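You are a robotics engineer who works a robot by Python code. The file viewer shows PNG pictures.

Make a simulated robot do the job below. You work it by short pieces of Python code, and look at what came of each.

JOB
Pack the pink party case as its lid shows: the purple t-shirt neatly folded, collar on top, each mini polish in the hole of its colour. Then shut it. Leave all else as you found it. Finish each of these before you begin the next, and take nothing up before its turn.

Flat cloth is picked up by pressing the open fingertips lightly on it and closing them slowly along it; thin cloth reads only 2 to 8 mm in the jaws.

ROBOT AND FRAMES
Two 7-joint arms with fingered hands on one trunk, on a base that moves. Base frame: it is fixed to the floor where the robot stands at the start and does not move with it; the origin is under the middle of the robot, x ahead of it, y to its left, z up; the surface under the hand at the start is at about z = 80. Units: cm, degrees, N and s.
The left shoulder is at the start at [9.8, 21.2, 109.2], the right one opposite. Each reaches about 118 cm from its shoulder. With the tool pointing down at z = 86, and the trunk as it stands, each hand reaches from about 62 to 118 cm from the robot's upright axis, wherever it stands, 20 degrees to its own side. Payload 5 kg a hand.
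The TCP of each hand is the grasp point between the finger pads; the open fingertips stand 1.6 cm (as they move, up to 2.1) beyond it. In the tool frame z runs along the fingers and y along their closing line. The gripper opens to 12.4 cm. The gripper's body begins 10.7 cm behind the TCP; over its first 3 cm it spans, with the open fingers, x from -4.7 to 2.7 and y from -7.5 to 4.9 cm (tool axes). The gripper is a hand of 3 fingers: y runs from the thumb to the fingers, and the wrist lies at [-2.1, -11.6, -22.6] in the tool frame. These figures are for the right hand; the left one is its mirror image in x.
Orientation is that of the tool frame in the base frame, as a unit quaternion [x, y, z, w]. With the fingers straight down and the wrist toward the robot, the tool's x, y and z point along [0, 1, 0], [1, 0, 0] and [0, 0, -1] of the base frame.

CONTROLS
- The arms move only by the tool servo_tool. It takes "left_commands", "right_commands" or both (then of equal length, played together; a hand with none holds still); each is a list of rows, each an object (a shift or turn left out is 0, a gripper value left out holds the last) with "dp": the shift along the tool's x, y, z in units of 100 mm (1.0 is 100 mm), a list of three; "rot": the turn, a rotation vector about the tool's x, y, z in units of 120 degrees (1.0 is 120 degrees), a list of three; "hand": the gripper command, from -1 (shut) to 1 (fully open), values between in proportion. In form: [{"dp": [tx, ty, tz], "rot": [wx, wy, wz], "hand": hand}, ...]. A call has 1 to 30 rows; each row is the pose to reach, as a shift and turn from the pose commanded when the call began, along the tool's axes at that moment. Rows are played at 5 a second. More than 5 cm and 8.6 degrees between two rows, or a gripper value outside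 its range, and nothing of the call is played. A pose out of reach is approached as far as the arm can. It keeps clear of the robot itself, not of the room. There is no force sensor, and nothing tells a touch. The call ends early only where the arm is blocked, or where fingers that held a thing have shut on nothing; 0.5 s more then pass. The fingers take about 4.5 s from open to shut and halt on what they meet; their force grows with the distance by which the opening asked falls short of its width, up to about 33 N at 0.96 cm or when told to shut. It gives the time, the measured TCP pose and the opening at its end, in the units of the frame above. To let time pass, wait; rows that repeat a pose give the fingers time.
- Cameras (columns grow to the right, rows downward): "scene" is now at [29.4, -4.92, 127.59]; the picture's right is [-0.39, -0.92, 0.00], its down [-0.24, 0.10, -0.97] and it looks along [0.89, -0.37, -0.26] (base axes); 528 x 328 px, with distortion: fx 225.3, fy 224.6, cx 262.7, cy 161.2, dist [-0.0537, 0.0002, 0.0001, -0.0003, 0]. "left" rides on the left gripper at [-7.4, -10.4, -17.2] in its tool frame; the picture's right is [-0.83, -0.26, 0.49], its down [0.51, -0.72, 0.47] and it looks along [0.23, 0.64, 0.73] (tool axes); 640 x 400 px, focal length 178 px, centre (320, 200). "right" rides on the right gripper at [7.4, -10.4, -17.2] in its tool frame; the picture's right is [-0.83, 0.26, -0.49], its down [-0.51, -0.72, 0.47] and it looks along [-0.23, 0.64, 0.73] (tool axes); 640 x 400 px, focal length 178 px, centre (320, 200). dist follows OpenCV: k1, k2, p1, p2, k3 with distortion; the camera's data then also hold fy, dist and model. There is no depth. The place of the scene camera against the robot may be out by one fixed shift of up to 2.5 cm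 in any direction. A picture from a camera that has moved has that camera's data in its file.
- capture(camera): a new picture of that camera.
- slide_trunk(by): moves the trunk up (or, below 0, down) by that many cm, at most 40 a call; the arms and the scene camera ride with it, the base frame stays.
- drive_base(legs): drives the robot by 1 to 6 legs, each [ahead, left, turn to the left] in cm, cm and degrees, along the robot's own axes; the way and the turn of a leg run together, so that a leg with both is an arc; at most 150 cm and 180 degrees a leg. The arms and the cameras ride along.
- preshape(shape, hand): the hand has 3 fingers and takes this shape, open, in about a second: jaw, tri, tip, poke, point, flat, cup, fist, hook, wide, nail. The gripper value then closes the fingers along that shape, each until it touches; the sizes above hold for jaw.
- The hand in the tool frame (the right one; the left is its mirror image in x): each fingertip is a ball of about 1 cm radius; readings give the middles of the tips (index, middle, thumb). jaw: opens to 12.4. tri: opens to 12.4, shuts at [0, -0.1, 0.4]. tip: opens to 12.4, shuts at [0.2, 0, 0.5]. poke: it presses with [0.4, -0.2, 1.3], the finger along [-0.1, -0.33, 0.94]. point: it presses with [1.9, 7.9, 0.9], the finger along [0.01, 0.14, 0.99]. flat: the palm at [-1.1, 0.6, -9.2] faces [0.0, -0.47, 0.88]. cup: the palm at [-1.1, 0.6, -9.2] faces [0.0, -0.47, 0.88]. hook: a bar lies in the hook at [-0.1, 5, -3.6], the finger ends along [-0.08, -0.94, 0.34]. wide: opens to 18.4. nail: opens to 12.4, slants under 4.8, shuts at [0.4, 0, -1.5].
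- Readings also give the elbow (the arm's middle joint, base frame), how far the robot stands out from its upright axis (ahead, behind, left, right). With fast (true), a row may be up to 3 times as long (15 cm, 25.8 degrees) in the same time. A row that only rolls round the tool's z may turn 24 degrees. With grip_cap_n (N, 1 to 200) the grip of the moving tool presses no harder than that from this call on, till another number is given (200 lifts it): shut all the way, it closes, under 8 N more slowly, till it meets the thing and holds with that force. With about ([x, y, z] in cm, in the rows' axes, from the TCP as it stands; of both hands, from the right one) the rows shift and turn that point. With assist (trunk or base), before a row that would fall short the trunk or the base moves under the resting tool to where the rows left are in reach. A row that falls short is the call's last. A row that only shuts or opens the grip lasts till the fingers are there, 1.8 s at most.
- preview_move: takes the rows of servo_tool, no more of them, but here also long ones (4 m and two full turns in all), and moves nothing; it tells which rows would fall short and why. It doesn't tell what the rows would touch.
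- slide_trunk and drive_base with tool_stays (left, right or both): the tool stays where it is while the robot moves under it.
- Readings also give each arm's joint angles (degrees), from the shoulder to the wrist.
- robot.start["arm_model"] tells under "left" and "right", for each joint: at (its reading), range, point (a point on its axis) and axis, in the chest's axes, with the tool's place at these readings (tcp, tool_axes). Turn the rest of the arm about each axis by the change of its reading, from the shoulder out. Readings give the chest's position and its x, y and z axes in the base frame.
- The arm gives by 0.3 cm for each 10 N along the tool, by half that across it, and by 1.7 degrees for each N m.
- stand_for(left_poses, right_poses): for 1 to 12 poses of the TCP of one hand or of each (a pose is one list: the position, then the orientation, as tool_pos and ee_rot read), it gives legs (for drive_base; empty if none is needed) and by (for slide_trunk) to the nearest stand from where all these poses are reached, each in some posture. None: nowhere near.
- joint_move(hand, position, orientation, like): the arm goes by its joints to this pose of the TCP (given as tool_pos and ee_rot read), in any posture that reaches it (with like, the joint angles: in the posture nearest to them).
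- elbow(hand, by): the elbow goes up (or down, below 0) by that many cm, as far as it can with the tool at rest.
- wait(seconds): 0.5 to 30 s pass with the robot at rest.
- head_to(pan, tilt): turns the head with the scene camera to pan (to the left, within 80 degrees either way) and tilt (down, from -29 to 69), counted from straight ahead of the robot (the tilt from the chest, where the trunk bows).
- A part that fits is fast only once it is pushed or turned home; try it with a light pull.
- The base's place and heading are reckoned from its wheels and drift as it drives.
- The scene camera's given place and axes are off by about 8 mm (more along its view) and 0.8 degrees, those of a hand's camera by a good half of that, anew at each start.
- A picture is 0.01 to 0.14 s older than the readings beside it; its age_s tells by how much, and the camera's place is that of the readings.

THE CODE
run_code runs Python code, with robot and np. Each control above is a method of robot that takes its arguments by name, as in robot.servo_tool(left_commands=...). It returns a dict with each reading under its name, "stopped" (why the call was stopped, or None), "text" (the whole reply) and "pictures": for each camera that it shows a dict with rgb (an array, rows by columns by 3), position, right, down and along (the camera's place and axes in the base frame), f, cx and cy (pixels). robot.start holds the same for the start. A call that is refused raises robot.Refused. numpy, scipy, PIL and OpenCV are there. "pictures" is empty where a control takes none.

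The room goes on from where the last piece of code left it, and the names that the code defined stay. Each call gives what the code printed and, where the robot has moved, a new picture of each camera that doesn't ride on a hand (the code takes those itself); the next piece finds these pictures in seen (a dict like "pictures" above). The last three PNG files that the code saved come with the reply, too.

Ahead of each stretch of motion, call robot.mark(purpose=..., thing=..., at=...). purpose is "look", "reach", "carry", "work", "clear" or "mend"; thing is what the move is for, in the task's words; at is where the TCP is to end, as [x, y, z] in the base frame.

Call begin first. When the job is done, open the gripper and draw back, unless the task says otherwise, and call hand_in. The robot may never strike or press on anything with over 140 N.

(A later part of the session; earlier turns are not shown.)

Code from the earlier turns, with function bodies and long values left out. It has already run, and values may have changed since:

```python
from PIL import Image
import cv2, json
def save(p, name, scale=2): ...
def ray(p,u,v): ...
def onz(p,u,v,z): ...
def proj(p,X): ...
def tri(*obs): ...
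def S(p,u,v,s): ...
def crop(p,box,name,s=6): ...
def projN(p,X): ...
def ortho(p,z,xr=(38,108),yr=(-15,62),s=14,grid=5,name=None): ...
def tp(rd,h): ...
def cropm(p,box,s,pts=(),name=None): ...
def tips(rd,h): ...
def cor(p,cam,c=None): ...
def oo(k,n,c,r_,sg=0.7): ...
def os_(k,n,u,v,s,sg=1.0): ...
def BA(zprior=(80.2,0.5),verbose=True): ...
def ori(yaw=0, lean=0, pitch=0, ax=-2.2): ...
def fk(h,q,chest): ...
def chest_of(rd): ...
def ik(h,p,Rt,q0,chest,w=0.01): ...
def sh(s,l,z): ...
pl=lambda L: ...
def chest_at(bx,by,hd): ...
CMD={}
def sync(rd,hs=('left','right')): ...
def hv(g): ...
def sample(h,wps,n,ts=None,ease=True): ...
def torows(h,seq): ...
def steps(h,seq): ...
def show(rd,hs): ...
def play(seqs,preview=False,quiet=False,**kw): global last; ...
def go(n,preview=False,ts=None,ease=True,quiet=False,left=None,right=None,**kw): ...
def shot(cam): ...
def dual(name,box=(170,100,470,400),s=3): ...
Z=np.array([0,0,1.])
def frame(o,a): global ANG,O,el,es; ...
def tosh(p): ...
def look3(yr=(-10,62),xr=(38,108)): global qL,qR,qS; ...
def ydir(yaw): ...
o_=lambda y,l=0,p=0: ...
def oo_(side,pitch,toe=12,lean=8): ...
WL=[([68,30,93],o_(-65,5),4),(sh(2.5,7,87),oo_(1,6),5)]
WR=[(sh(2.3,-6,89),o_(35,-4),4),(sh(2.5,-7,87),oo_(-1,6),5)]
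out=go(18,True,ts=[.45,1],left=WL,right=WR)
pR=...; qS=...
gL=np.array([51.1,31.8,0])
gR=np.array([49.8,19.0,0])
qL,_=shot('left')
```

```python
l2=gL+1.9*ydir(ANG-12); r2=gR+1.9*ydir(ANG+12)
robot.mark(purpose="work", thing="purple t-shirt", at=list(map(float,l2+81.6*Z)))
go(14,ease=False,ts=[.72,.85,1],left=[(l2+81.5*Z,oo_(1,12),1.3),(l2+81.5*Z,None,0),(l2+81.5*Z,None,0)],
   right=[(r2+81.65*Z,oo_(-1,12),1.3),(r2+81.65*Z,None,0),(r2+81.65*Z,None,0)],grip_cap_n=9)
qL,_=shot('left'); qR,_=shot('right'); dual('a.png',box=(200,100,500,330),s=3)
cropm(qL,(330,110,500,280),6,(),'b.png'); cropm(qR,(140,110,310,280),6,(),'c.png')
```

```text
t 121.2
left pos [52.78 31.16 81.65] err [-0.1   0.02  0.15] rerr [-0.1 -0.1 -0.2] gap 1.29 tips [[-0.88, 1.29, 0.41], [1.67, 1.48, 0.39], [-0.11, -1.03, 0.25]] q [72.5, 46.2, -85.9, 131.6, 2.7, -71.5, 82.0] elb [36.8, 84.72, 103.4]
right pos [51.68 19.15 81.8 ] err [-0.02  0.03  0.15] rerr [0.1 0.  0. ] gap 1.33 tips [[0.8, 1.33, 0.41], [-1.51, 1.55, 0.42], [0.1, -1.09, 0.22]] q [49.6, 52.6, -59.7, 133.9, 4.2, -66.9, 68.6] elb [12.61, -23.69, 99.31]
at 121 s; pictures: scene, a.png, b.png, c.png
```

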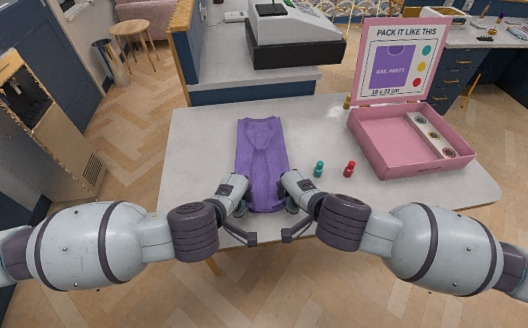

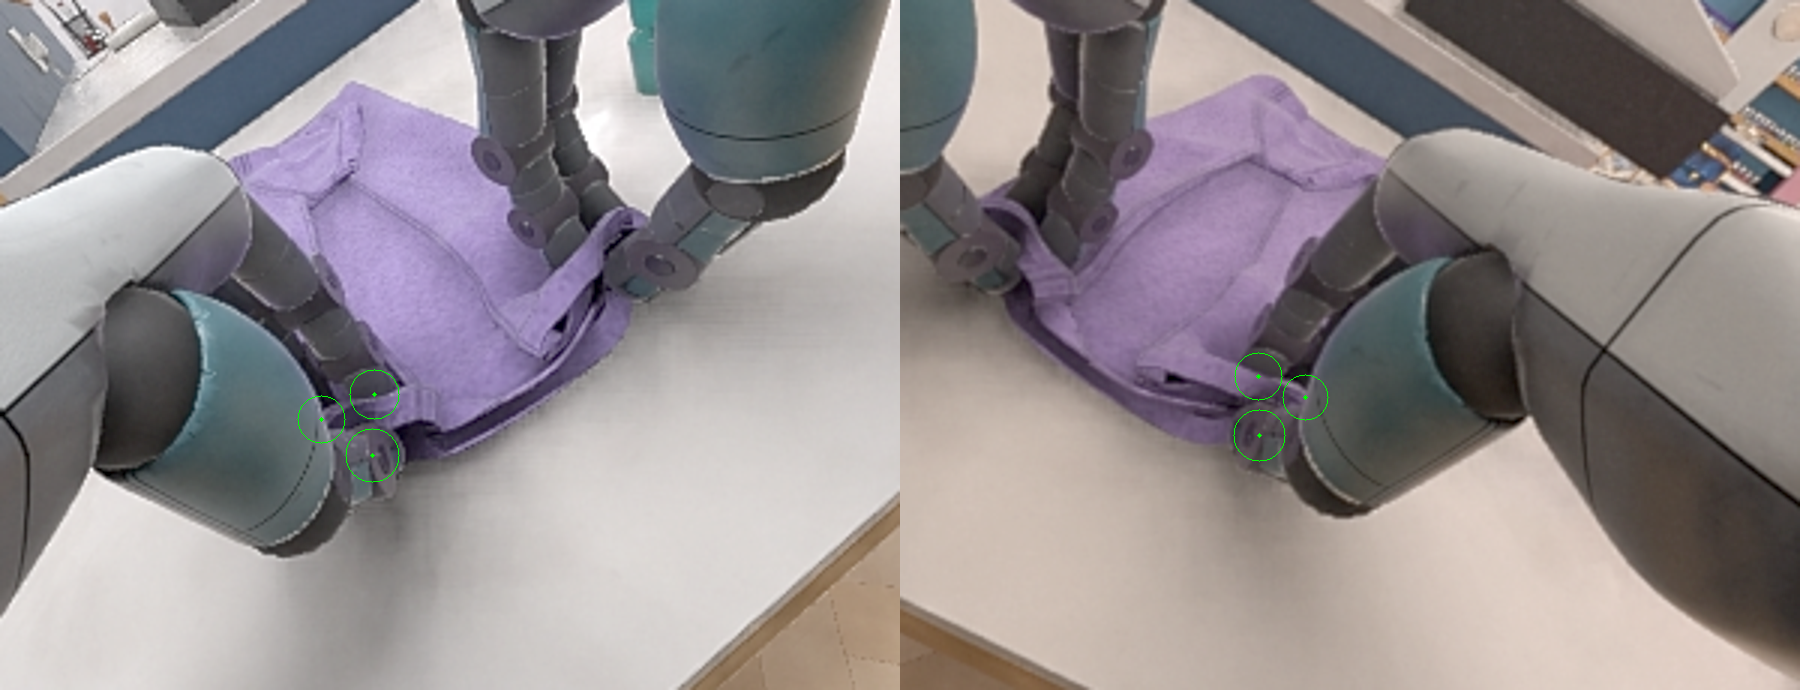

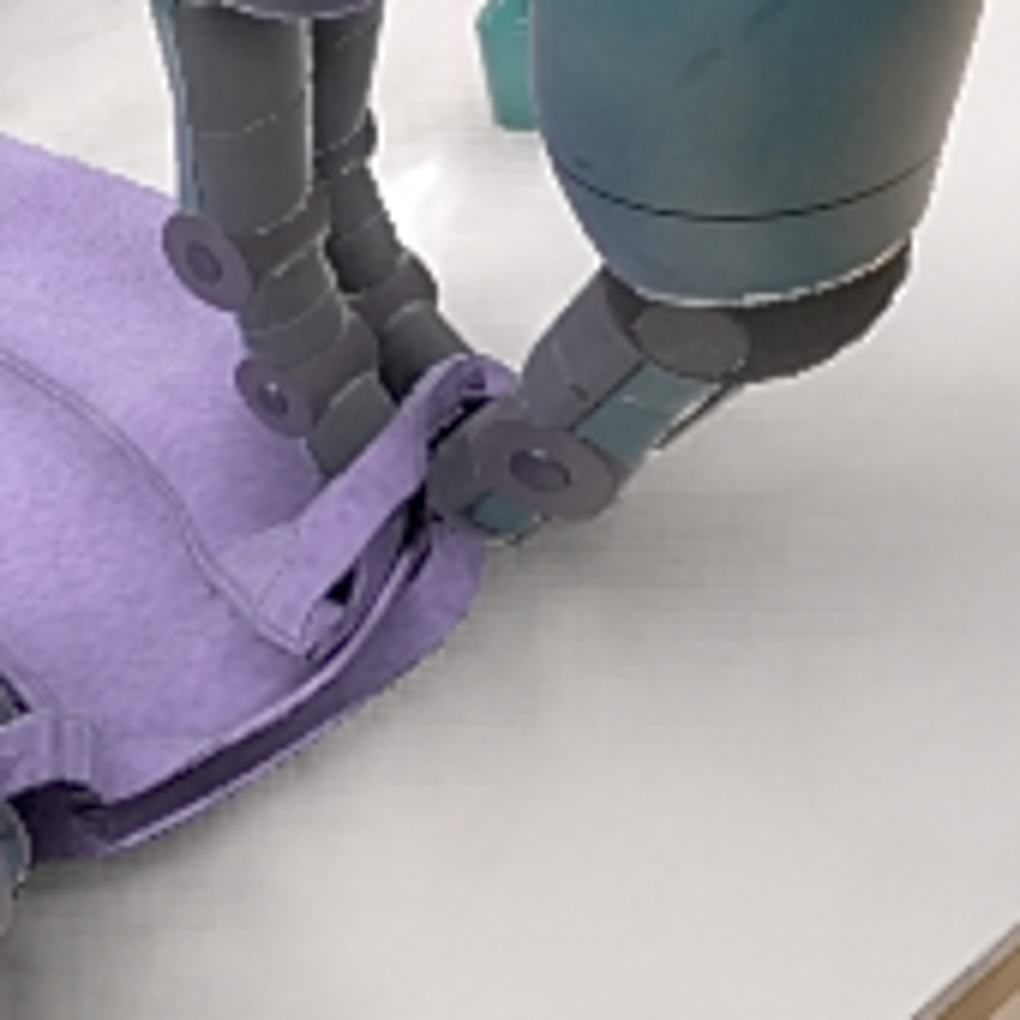

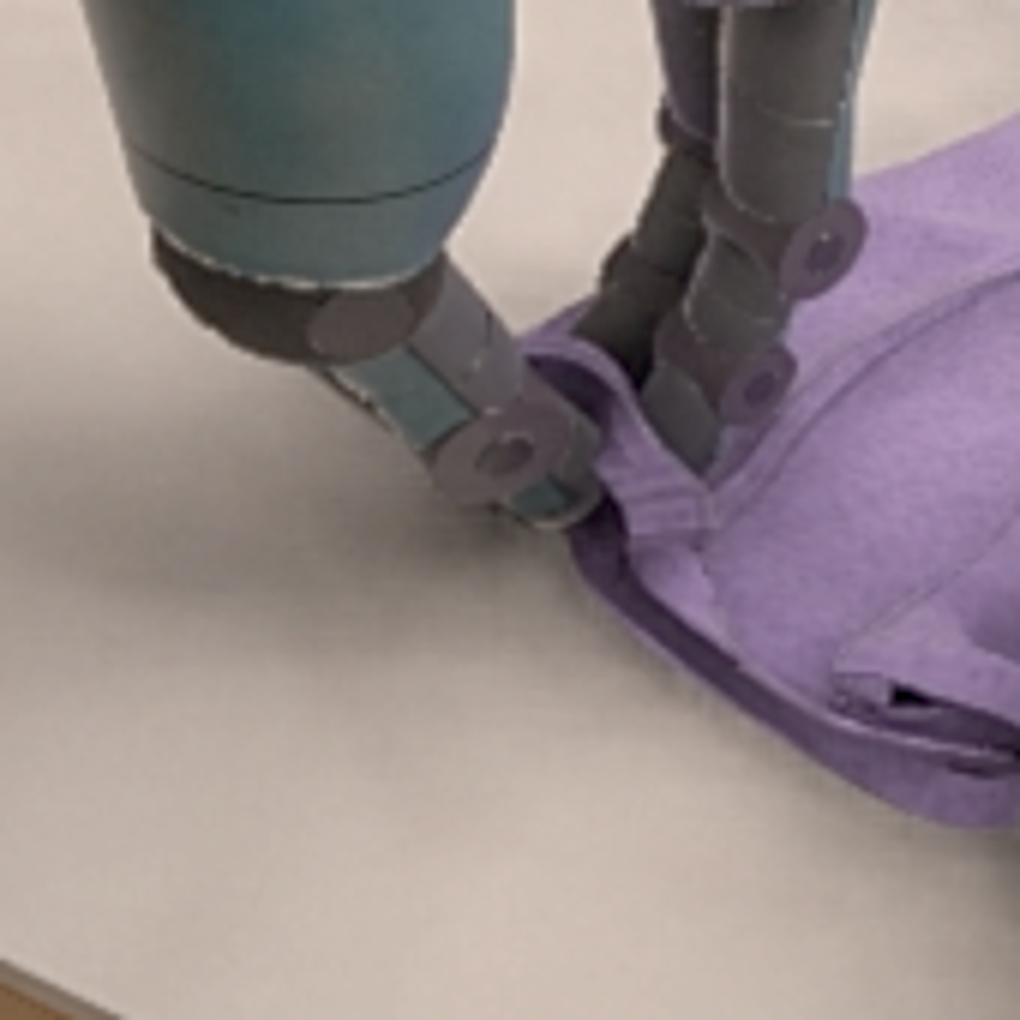

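```python
print(tosh(CMD['left'][0]),tosh(CMD['right'][0]))
robot.mark(purpose="work", thing="purple t-shirt", at=list(map(float,sh(10,6.5,90))))
go(14,ts=[.35,1],left=[(sh(4.6,6.2,84.5),oo_(1,10)),(sh(10,6.6,90.5),oo_(1,2,10,9))],right=[(sh(4.8,-6.4,84.6),oo_(-1,10)),(sh(10,-6.6,90.5),oo_(-1,2,10,9))])
qL,_=shot('left'); qR,_=shot('right'); dual('a.png',box=(160,100,500,400),s=3)
```

```text
[3.9 5.9] [ 4.4 -6.2]
t 124.6
left pos [59.08 31.02 90.49] err [ 0.03  0.03 -0.01] rerr [-0.  -0.1 -0.3] gap 0.54 tips [[-0.77, 1.07, 0.36], [1.56, 1.27, 0.42], [-0.15, -1.27, 0.25]] q [85.1, 45.7, -78.8, 127.4, 32.2, -72.1, 74.3] elb [41.61, 84.01, 110.0]
right pos [57.13 17.97 90.53] err [-0.01  0.04  0.03] rerr [-0.1 -0.2  0.1] gap 0.75 tips [[0.8, 1.32, 0.51], [-1.51, 1.23, 0.41], [0.01, -1.17, 0.31]] q [63.6, 50.8, -54.0, 130.4, 32.0, -75.2, 61.5] elb [19.8, -23.6, 103.2]
at 125 s; pictures: scene
```

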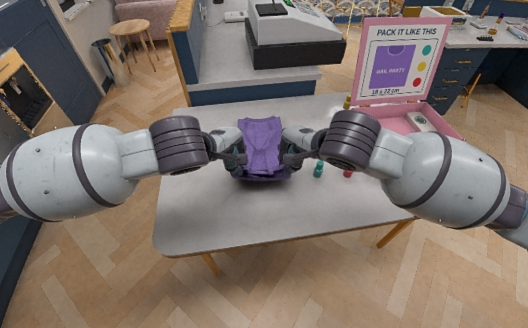

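```python
cropm(qL,(250,100,600,400),3,(),'a.png'); cropm(qR,(40,100,390,400),3,(),'b.png')
qS,_=shot('scene'); cropm(qS,(210,100,320,200),9,(),'c.png')
```

```text
at 125 s; pictures: a.png, b.png, c.png
```

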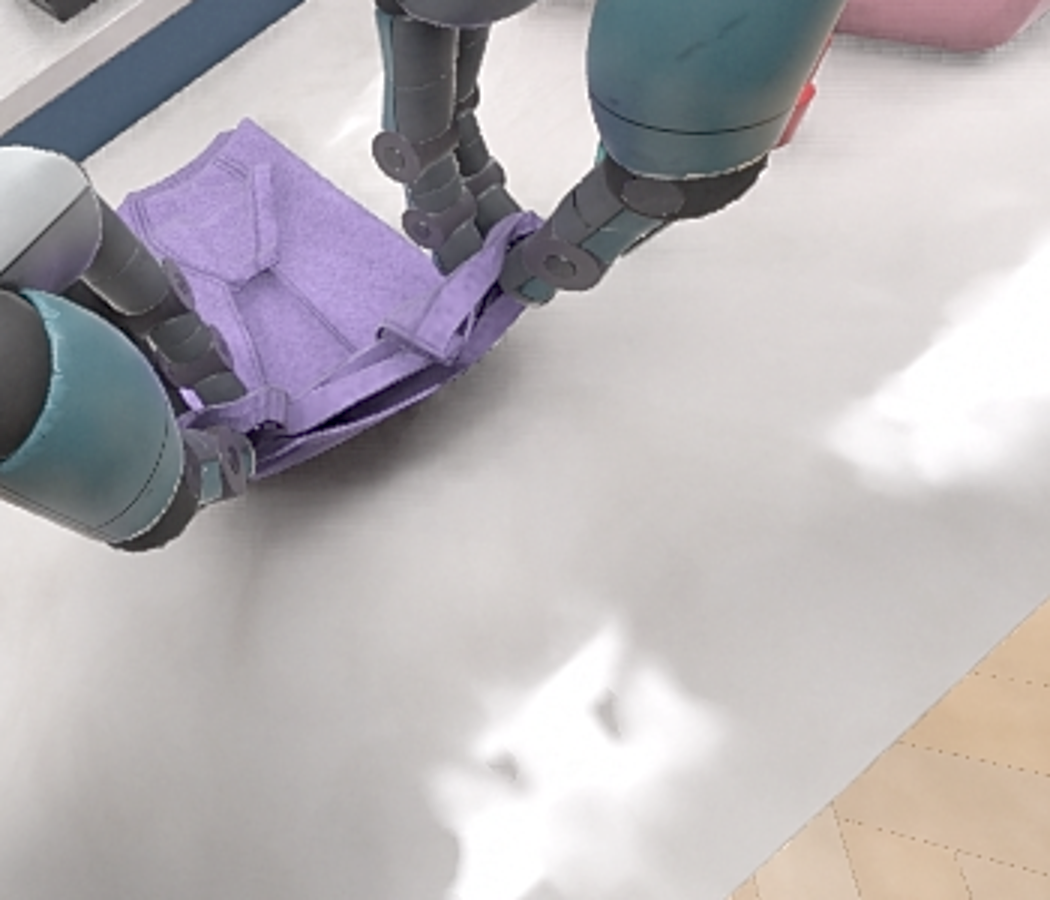

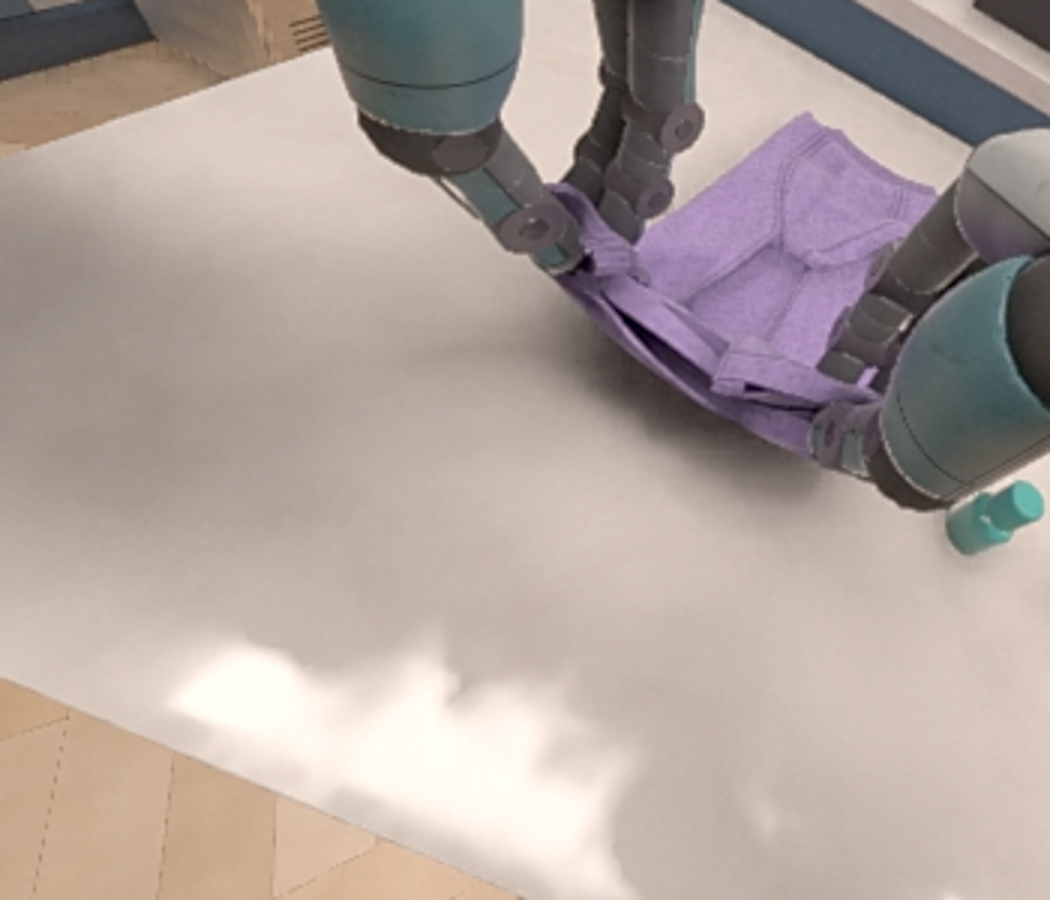

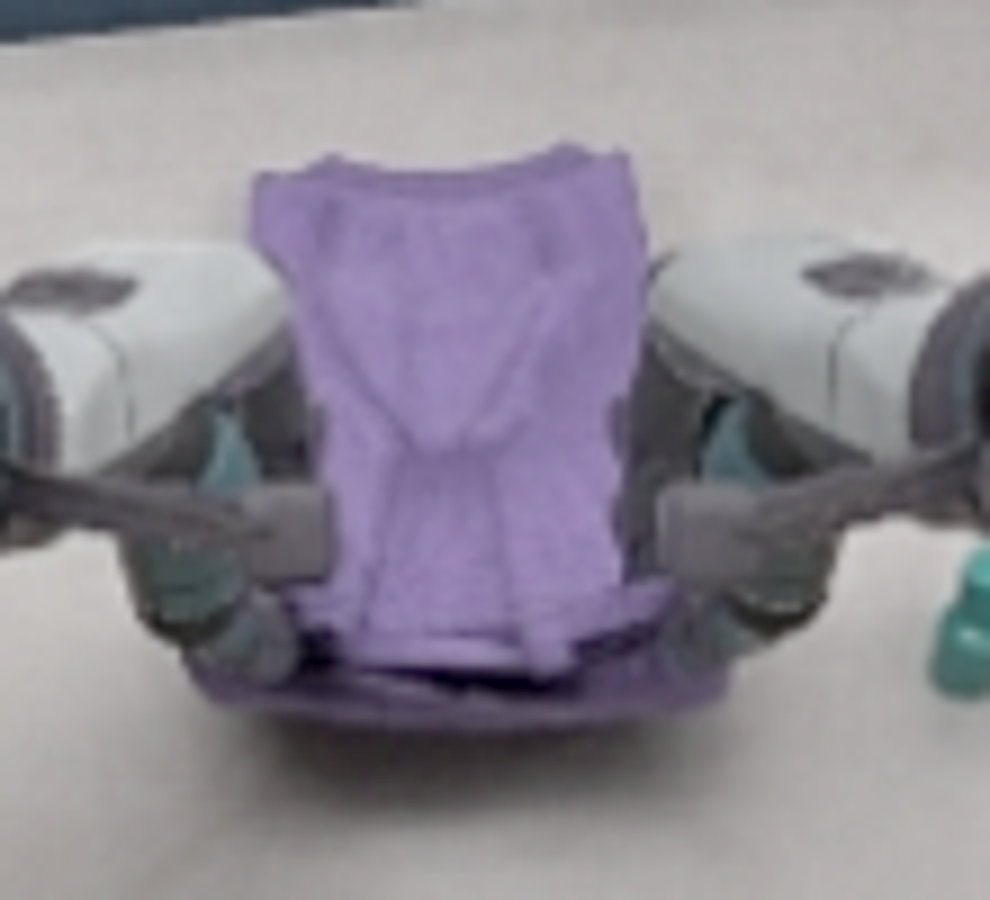

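```python
def pair(s,z,pitch,w=6.6,toe=10,lean=9,g=None,dl=0): return (sh(s,w+dl,z),oo_(1,pitch,toe,lean),g),(sh(s,-w+dl,z),oo_(-1,pitch,toe,lean),g)
W_=[pair(15.5,94,-5),pair(23,95.5,-14),pair(32,92.5,-24),pair(38.5,86.5,-32)]
WL=[w[0] for w in W_]; WR=[w[1] for w in W_]
out=go(24,True,left=WL,right=WR)
if 'every row' in out['text']:
    robot.mark(purpose="work", thing="purple t-shirt", at=list(map(float,WL[-1][0])))
    go(24,left=WL,right=WR)
    qS,pS=shot('scene'); qL,pL=shot('left'); qR,pR=shot('right')
    ortho(qS,81.3,xr=(55,100),yr=(0,45),s=20,name='a.png'); save(pL,'b.png'); save(pR,'c.png')
```

```text
{'left': array([1.7, 1.9]), 'right': array([1.7, 1.9])}
every row is in reach
left fingertips at the last pose, as now bent (base frame): [[87.7, 25.7, 85.8], [88.4, 27.9, 85.1], [86.1, 27.2, 86.9]]
right fingertips at the last pose, as now bent (base frame): [[86.1, 14.8, 85.7], [86.1, 12.6, 85.2], [84.2, 13.7, 86.8]]
t 130.1
left pos [87.27 26.81 86.47] err [ 0.02 -0.06 -0.03] rerr [ 0.2 -0.3  0. ] gap 0.51 tips [[-0.76, 1.14, 0.5], [1.67, 1.15, 0.46], [-0.15, -1.27, 0.25]] q [97.8, 11.2, -72.8, 41.3, 80.3, -75.9, 16.8] elb [52.91, 56.6, 114.4]
right pos [85.34 13.76 86.6 ] err [-0.   -0.05  0.1 ] rerr [-0.1 -0.3 -0.2] gap 0.51 tips [[0.9, 1.15, 0.53], [-1.53, 1.1, 0.39], [0.11, -1.09, 0.38]] q [90.1, 18.4, -54.2, 48.7, 66.5, -83.1, 15.5] elb [43.22, -3.3, 109.91]
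at 130 s; pictures: scene, a.png, b.png, c.png
```

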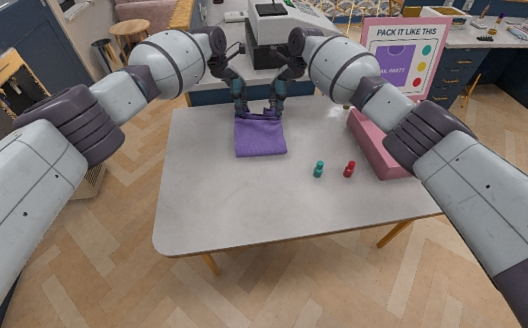

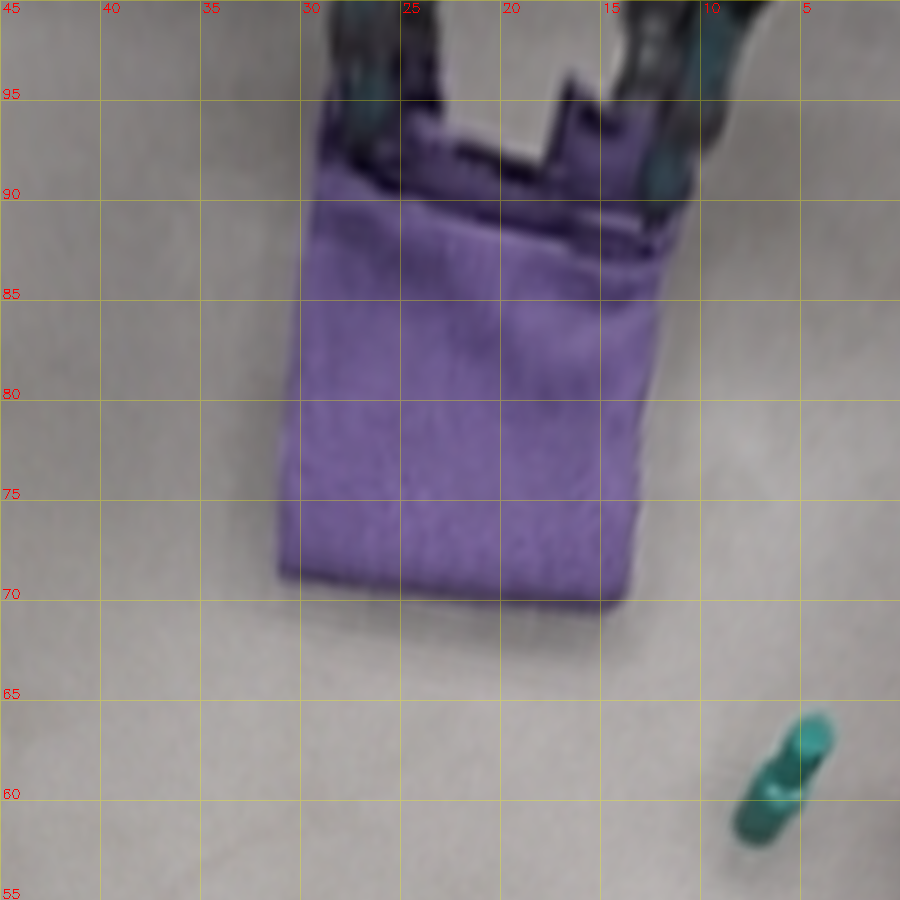

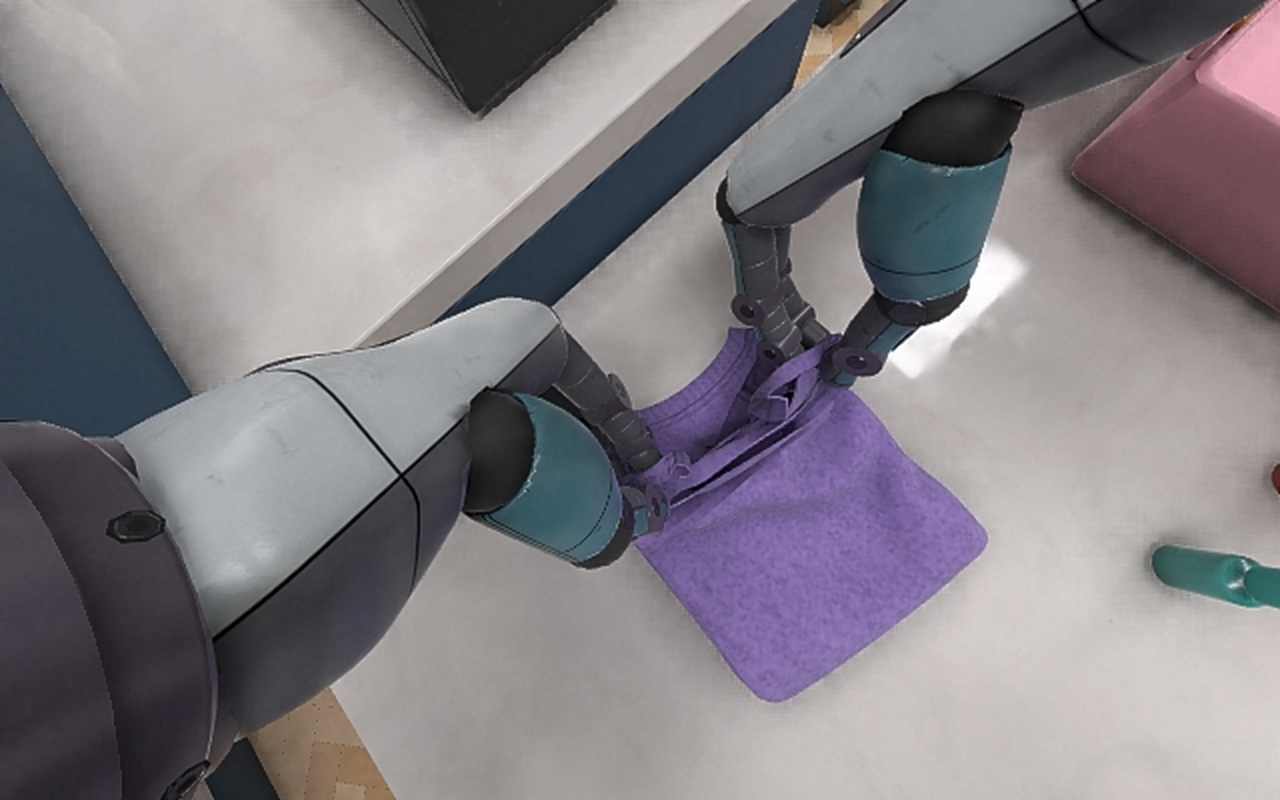

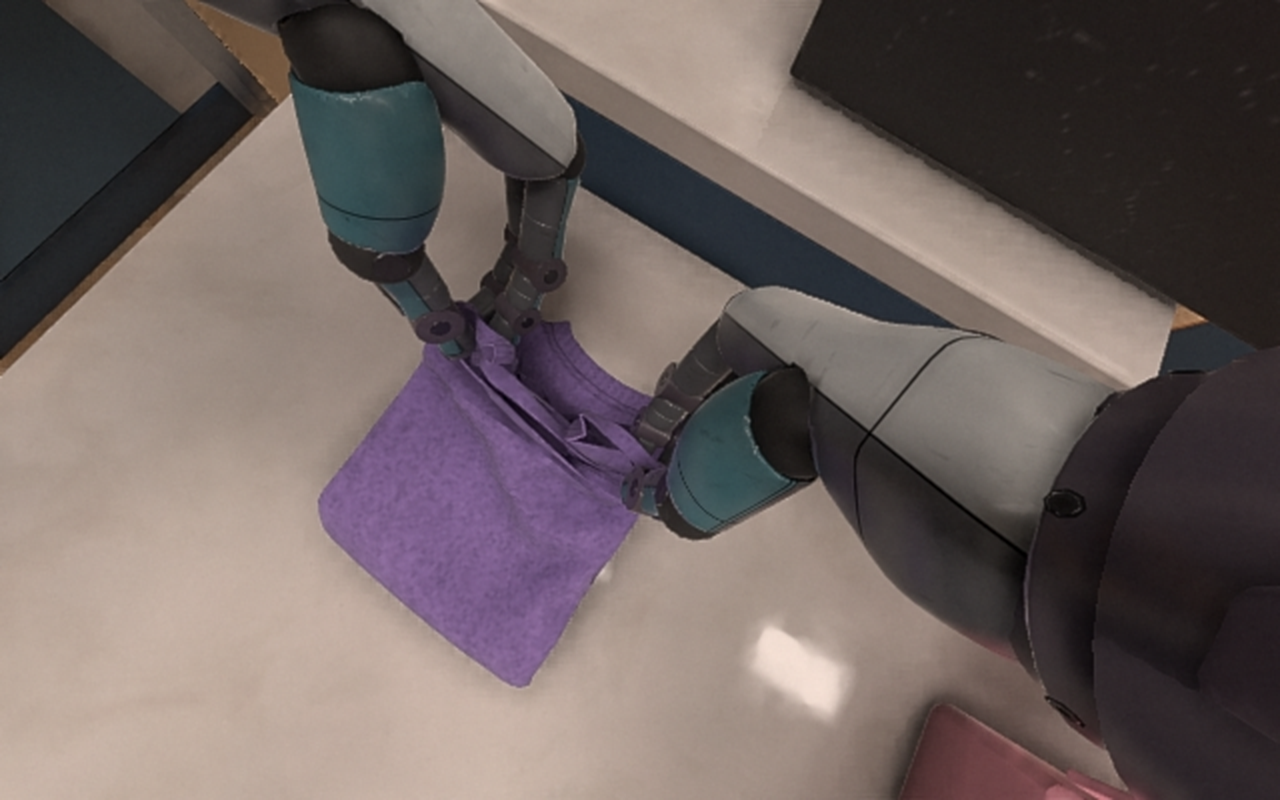

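```python
W_=[pair(39.3,84.4,-36,g=0)]
robot.mark(purpose="work", thing="purple t-shirt", at=list(map(float,W_[-1][0][0])))
go(5,left=[w[0] for w in W_],right=[w[1] for w in W_])
qL,pL=shot('left'); qR,pR=shot('right')
ortho(qL,81.2,xr=(60,100),yr=(0,42),s=22,name='a.png'); ortho(qR,81.4,xr=(60,100),yr=(0,42),s=22,name='b.png')
print(tri(S(qL,*((proj(qL,[70,14,81])+.5)*2-.5),2),S(qR,*((proj(qR,[70,14,81])+.5)*2-.5),2)))
cropm(qL,(300,130,500,300),6,(),'c.png')
```

```text
t 131.7
left pos [88.01 26.73 84.49] err [-0.03 -0.03  0.09] rerr [ 0.1 -0.2 -0. ] gap 0.48 tips [[-0.76, 1.14, 0.5], [1.67, 1.15, 0.46], [-0.15, -1.27, 0.25]] q [98.9, 3.2, -71.6, 23.7, 82.2, -77.8, 7.1] elb [52.7, 49.98, 115.31]
right pos [86.13 13.73 84.53] err [-0.01  0.03  0.13] rerr [-0.  -0.2 -0.3] gap 0.48 tips [[0.9, 1.15, 0.53], [-1.53, 1.1, 0.39], [0.11, -1.09, 0.38]] q [92.4, 13.3, -54.2, 35.9, 67.4, -83.5, 9.2] elb [45.08, 0.71, 111.29]
(array([70., 14., 81.]), [0.0, 0.0])
at 132 s; pictures: scene, a.png, b.png, c.png
```

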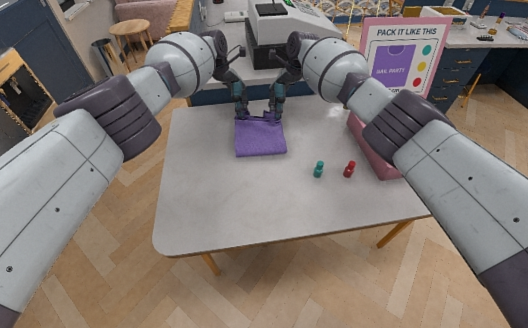

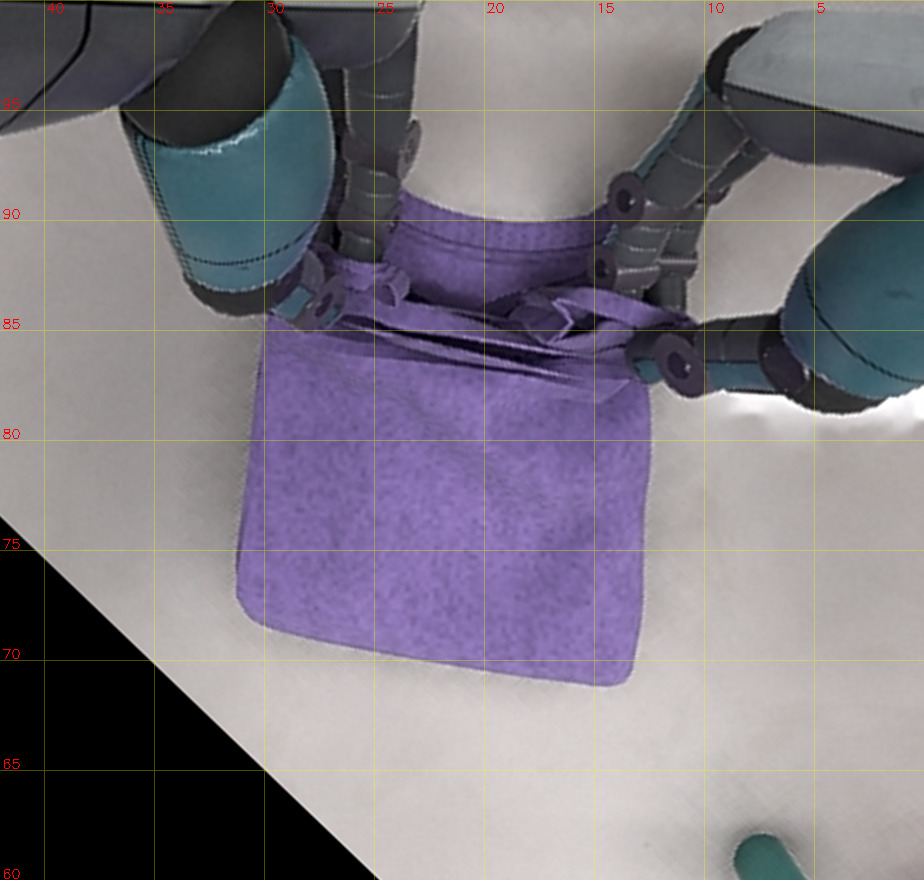

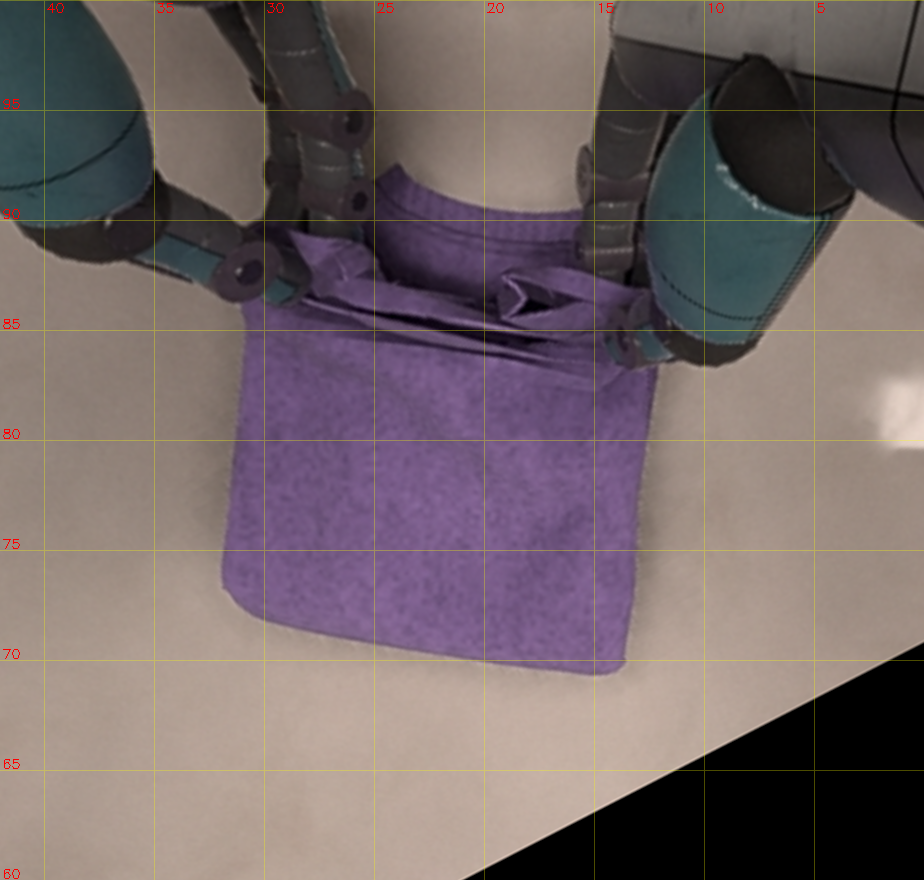

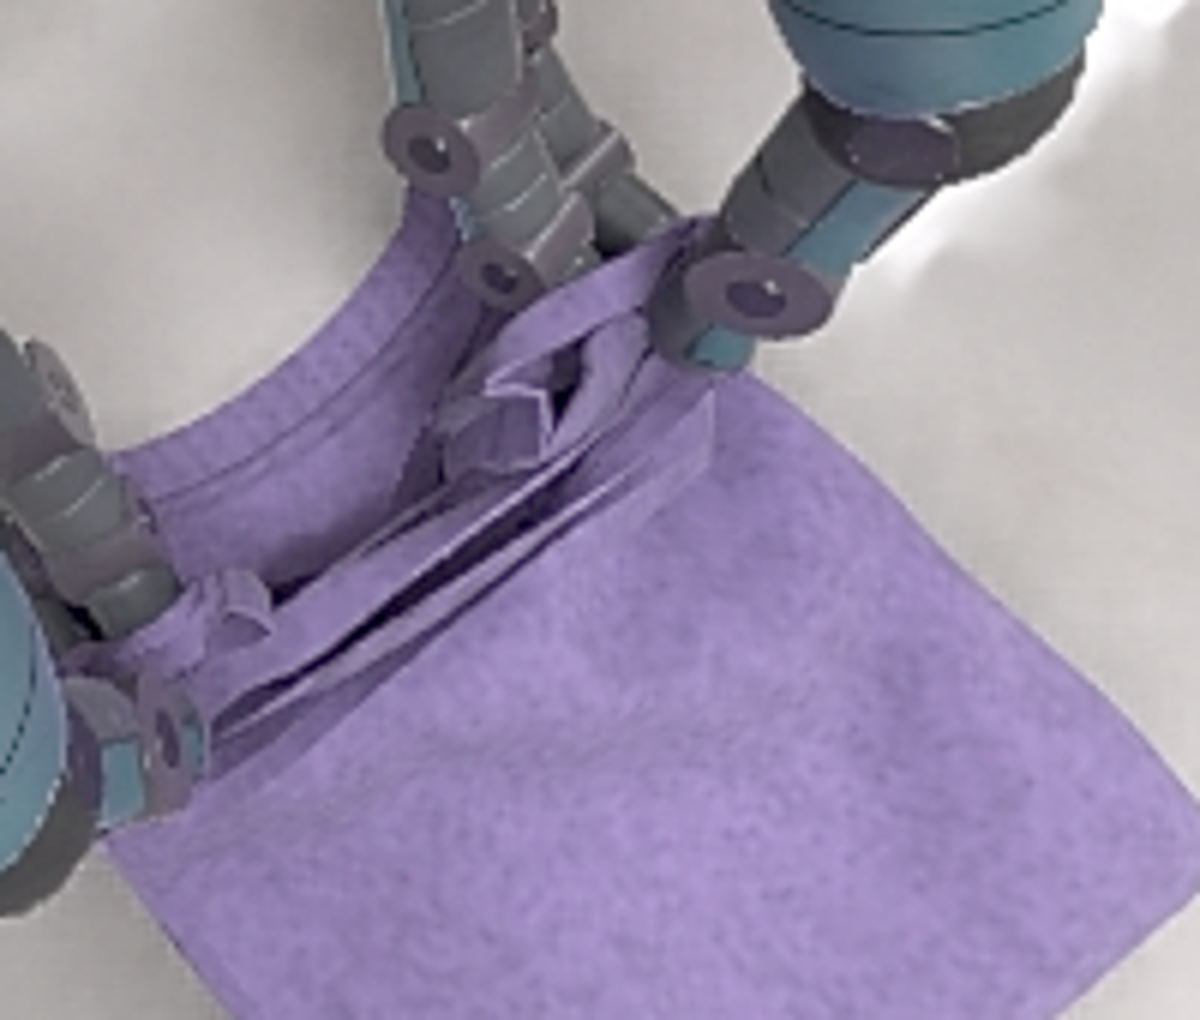

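```python
W_=[pair(39.7,84.9,-32,g=2.3),pair(42.6,84.8,-18,g=2.5),pair(43,88.5,-10,w=7,g=3),pair(33,96,0,w=9,g=4.5)]
WL=[w[0] for w in W_]; WR=[w[1] for w in W_]
ts=[.22,.48,.66,1]
out=go(22,True,ts=ts,ease=False,left=WL,right=WR)
if 'every row' in out['text']:
    robot.mark(purpose="clear", thing="purple t-shirt", at=list(map(float,WL[-1][0])))
    go(22,ts=ts,ease=False,left=WL,right=WR)
    qS,pS=shot('scene'); qL,pL=shot('left'); qR,pR=shot('right')
    ortho(qS,81.5,xr=(60,100),yr=(0,42),s=22,name='a.png'); ortho(qL,81.3,xr=(60,100),yr=(0,42),s=22,name='b.png'); ortho(qR,81.5,xr=(60,100),yr=(0,42),s=22,name='c.png')
```

```text
{'left': array([2.5, 2.4]), 'right': array([2.5, 2.4])}
every row is in reach
left fingertips at the last pose, as now bent (base frame): [[82.9, 28.9, 95.7], [83.7, 31.1, 95.3], [81.0, 30.3, 95.7]]
right fingertips at the last pose, as now bent (base frame): [[80.6, 13.2, 95.7], [80.7, 10.8, 95.5], [78.4, 12.3, 95.7]]
t 138.3
left pos [82.08 30.09 96.04] err [-0.07  0.05  0.04] rerr [-0.  -0.1  0. ] gap 4.42 tips [[-0.89, 3.16, 0.5], [1.58, 3.14, 0.43], [0.04, -3.28, 0.22]] q [97.2, 35.9, -77.0, 93.2, 53.2, -60.6, 52.0] elb [48.4, 76.5, 115.8]
right pos [79.53 12.18 96.04] err [-0.03 -0.05  0.04] rerr [-0.   0.1 -0.2] gap 4.52 tips [[0.91, 3.11, 0.5], [-1.65, 3.18, 0.47], [0.04, -3.31, 0.36]] q [80.8, 39.4, -53.1, 96.1, 48.3, -69.7, 40.7] elb [31.79, -17.9, 107.51]
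at 138 s; pictures: scene, a.png, b.png, c.png
```

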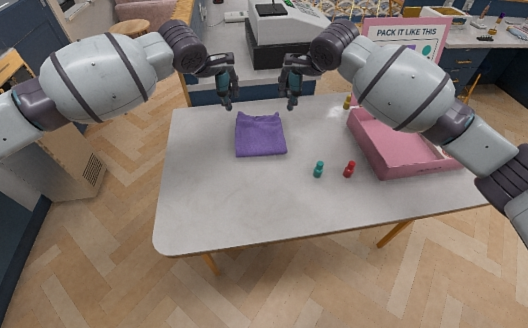

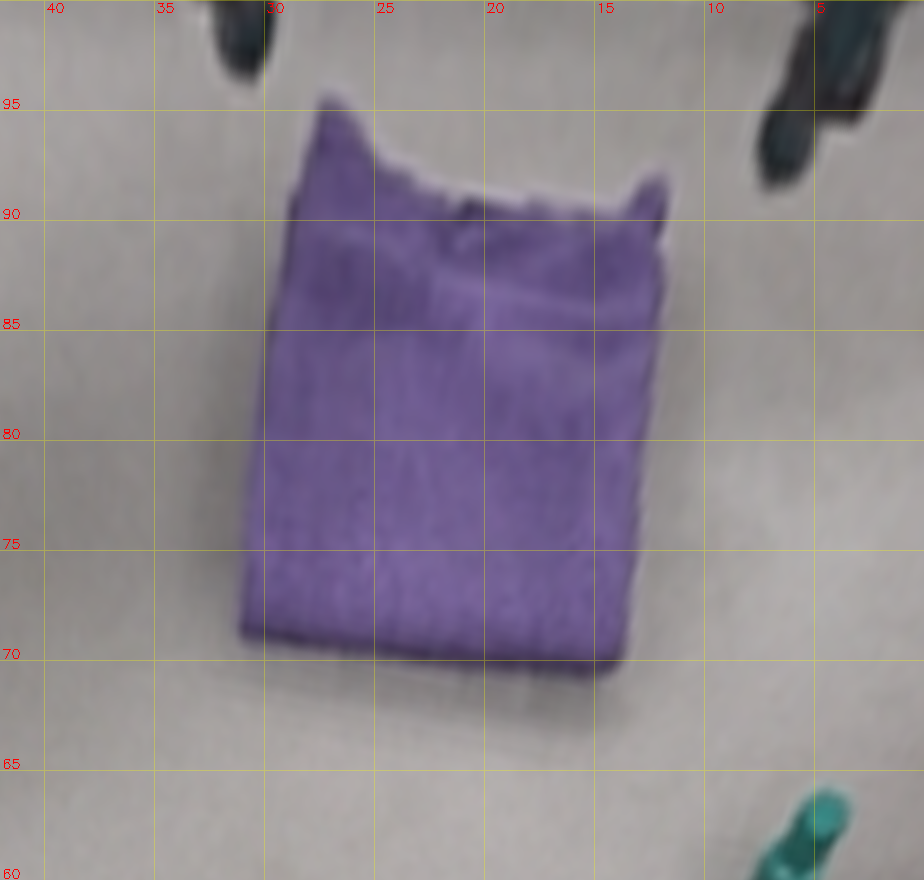

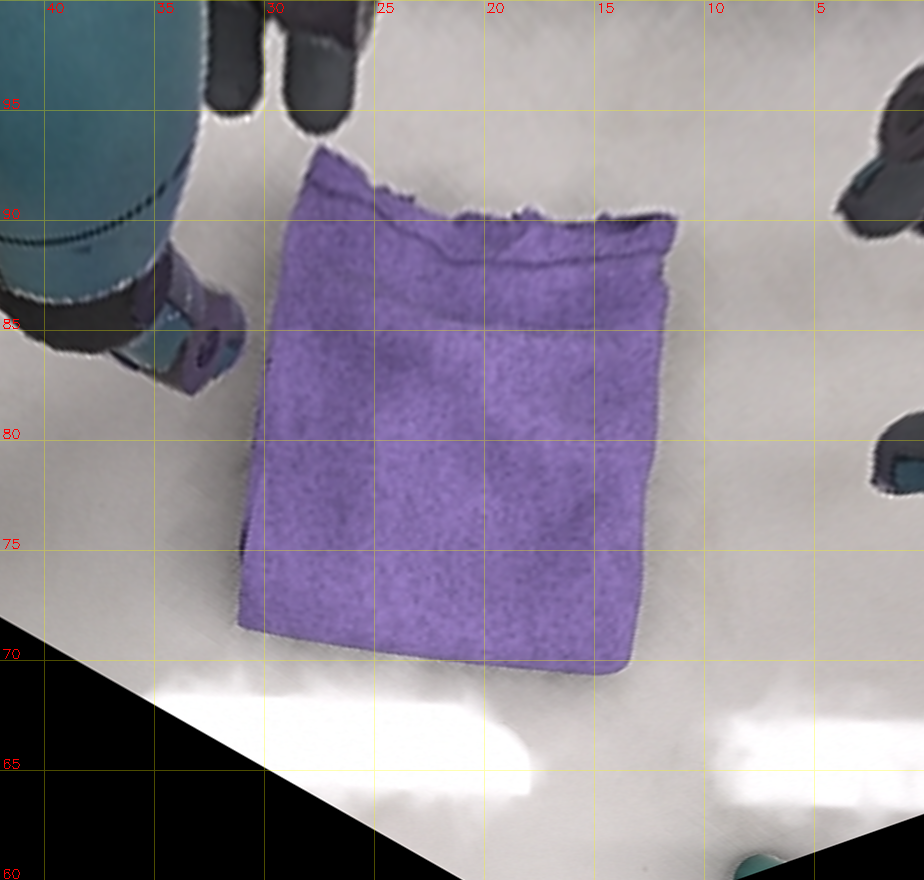

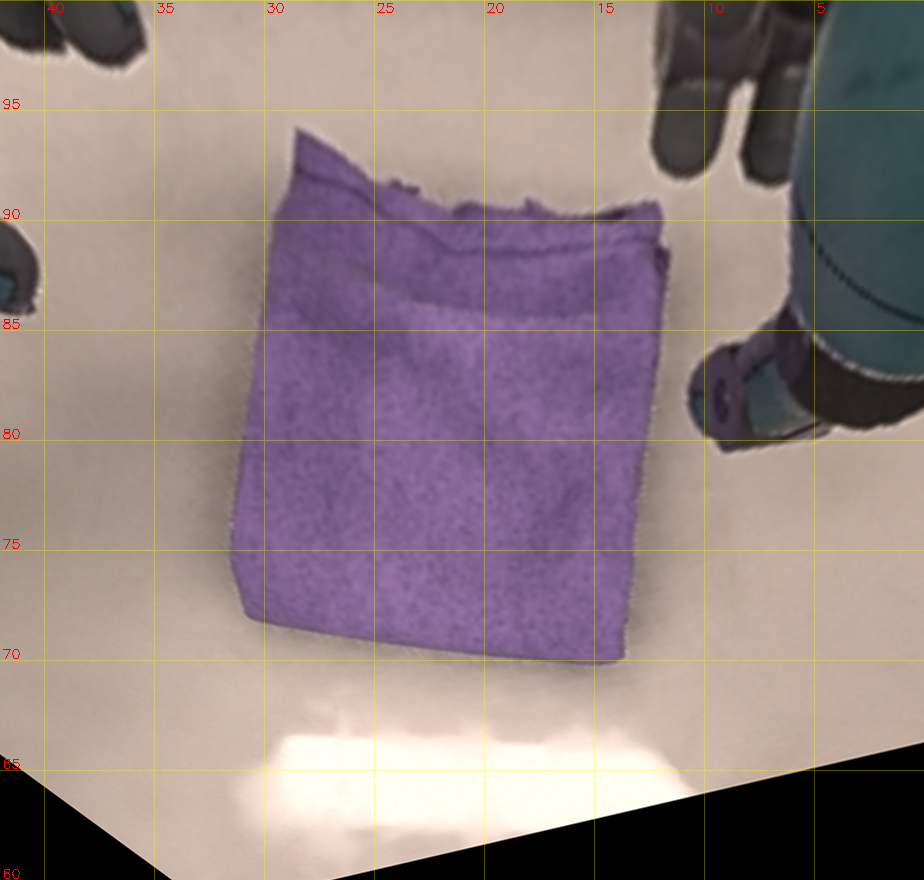

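```python
from scipy.ndimage import gaussian_filter, uniform_filter
def sweep(a,b,xr,yr,zs,s=8,win=21,dxy=(0,)):
    sc=[]
    def hp(im):
        g=cv2.cvtColor(im,cv2.COLOR_RGB2GRAY).astype(np.float32); g=gaussian_filter(g,0.8)-gaussian_filter(g,4); return g
    for z in zs:
        A=hp(ortho(a,z,xr,yr,s,0)); best=None
        for d in dxy:
            B=hp(ortho(b,z,(xr[0]+d,xr[1]+d),yr,s,0))[:A.shape[0],:A.shape[1]]
            if B.shape!=A.shape: B=cv2.resize(B,A.shape[::-1])
            c=uniform_filter(A*B,win)/np.sqrt(uniform_filter(A*A,win)*uniform_filter(B*B,win)+1e-6)
            best=c if best is None else np.maximum(best,c)
        sc.append(best)
    sc=np.array(sc); return np.array(zs)[sc.argmax(0)],sc.max(0)
zm,cm_=sweep(qL,qR,(68,96),(10,33),np.arange(79,87,0.1),dxy=(0.125,0.25,0.375,0.5,0.625))
np.set_printoptions(linewidth=200,suppress=True)
print('y:',33-np.arange(8,184,16)/8)
for i in range(8,224,16): print(96-i/8,np.where(cm_[i,8::16]>0.5,zm[i,8::16],np.nan).round(1))
a=cropm(qL,(290,190,470,350),5); b=cropm(qR,(170,190,350,350),5); Image.fromarray(np.hstack([a,b])).save('a.png')
cropm(qS,(220,100,300,170),12,(),'b.png')
```

```text
y: [32. 30. 28. 26. 24. 22. 20. 18. 16. 14. 12.]
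95.0 [79.2  nan  nan  nan 79.1 84.7 84.2 84.9 85.7  nan  nan]
93.0 [ nan  nan  nan 80.9 81.8 80.5 79.4 79.9 79.6 79.4  nan]
91.0 [ nan 82.4 82.8 83.  84.8 81.2 81.2 81.2 80.9 80.3  nan]
89.0 [ nan 83.  82.6 82.8 81.9 81.6 86.2 85.9 84.3 83.5 82.6]
87.0 [ nan 82.9 82.7 83.  82.5 81.7 86.8 81.8 82.1 84.4 80.8]
85.0 [ nan  nan 83.  83.8 83.9 83.8 85.5 85.6 85.8  nan 81.5]
83.0 [ nan  nan 82.8 82.7 83.8 83.9 83.7 83.3 82.7 82.2 81.3]
81.0 [ nan 82.5 82.8 82.9 83.1 82.8 83.5 83.3 83.  82.2  nan]
79.0 [82.1  nan 82.7 83.1 83.1 82.3 82.6 83.3 83.2 82.1 82. ]
77.0 [82.5 82.7 82.8 83.  82.7 82.1 82.1 82.3 82.8 82.  82. ]
75.0 [82.4 82.4 82.9 83.  82.7 82.1 82.  82.2 83.  82.3 82.2]
73.0 [81.2 79.  82.8 82.8 82.6 82.4 82.4 82.6 83.1 82.3 82.1]
71.0 [80.8 80.6 82.2 82.5 82.5 82.5 82.6 82.6 82.8 82.1 83.1]
69.0 [ nan 79.  79.1 79.8 79.3 79.7 86.9 82.3 82.3 81.7 81.3]
at 138 s; pictures: a.png, b.png
```

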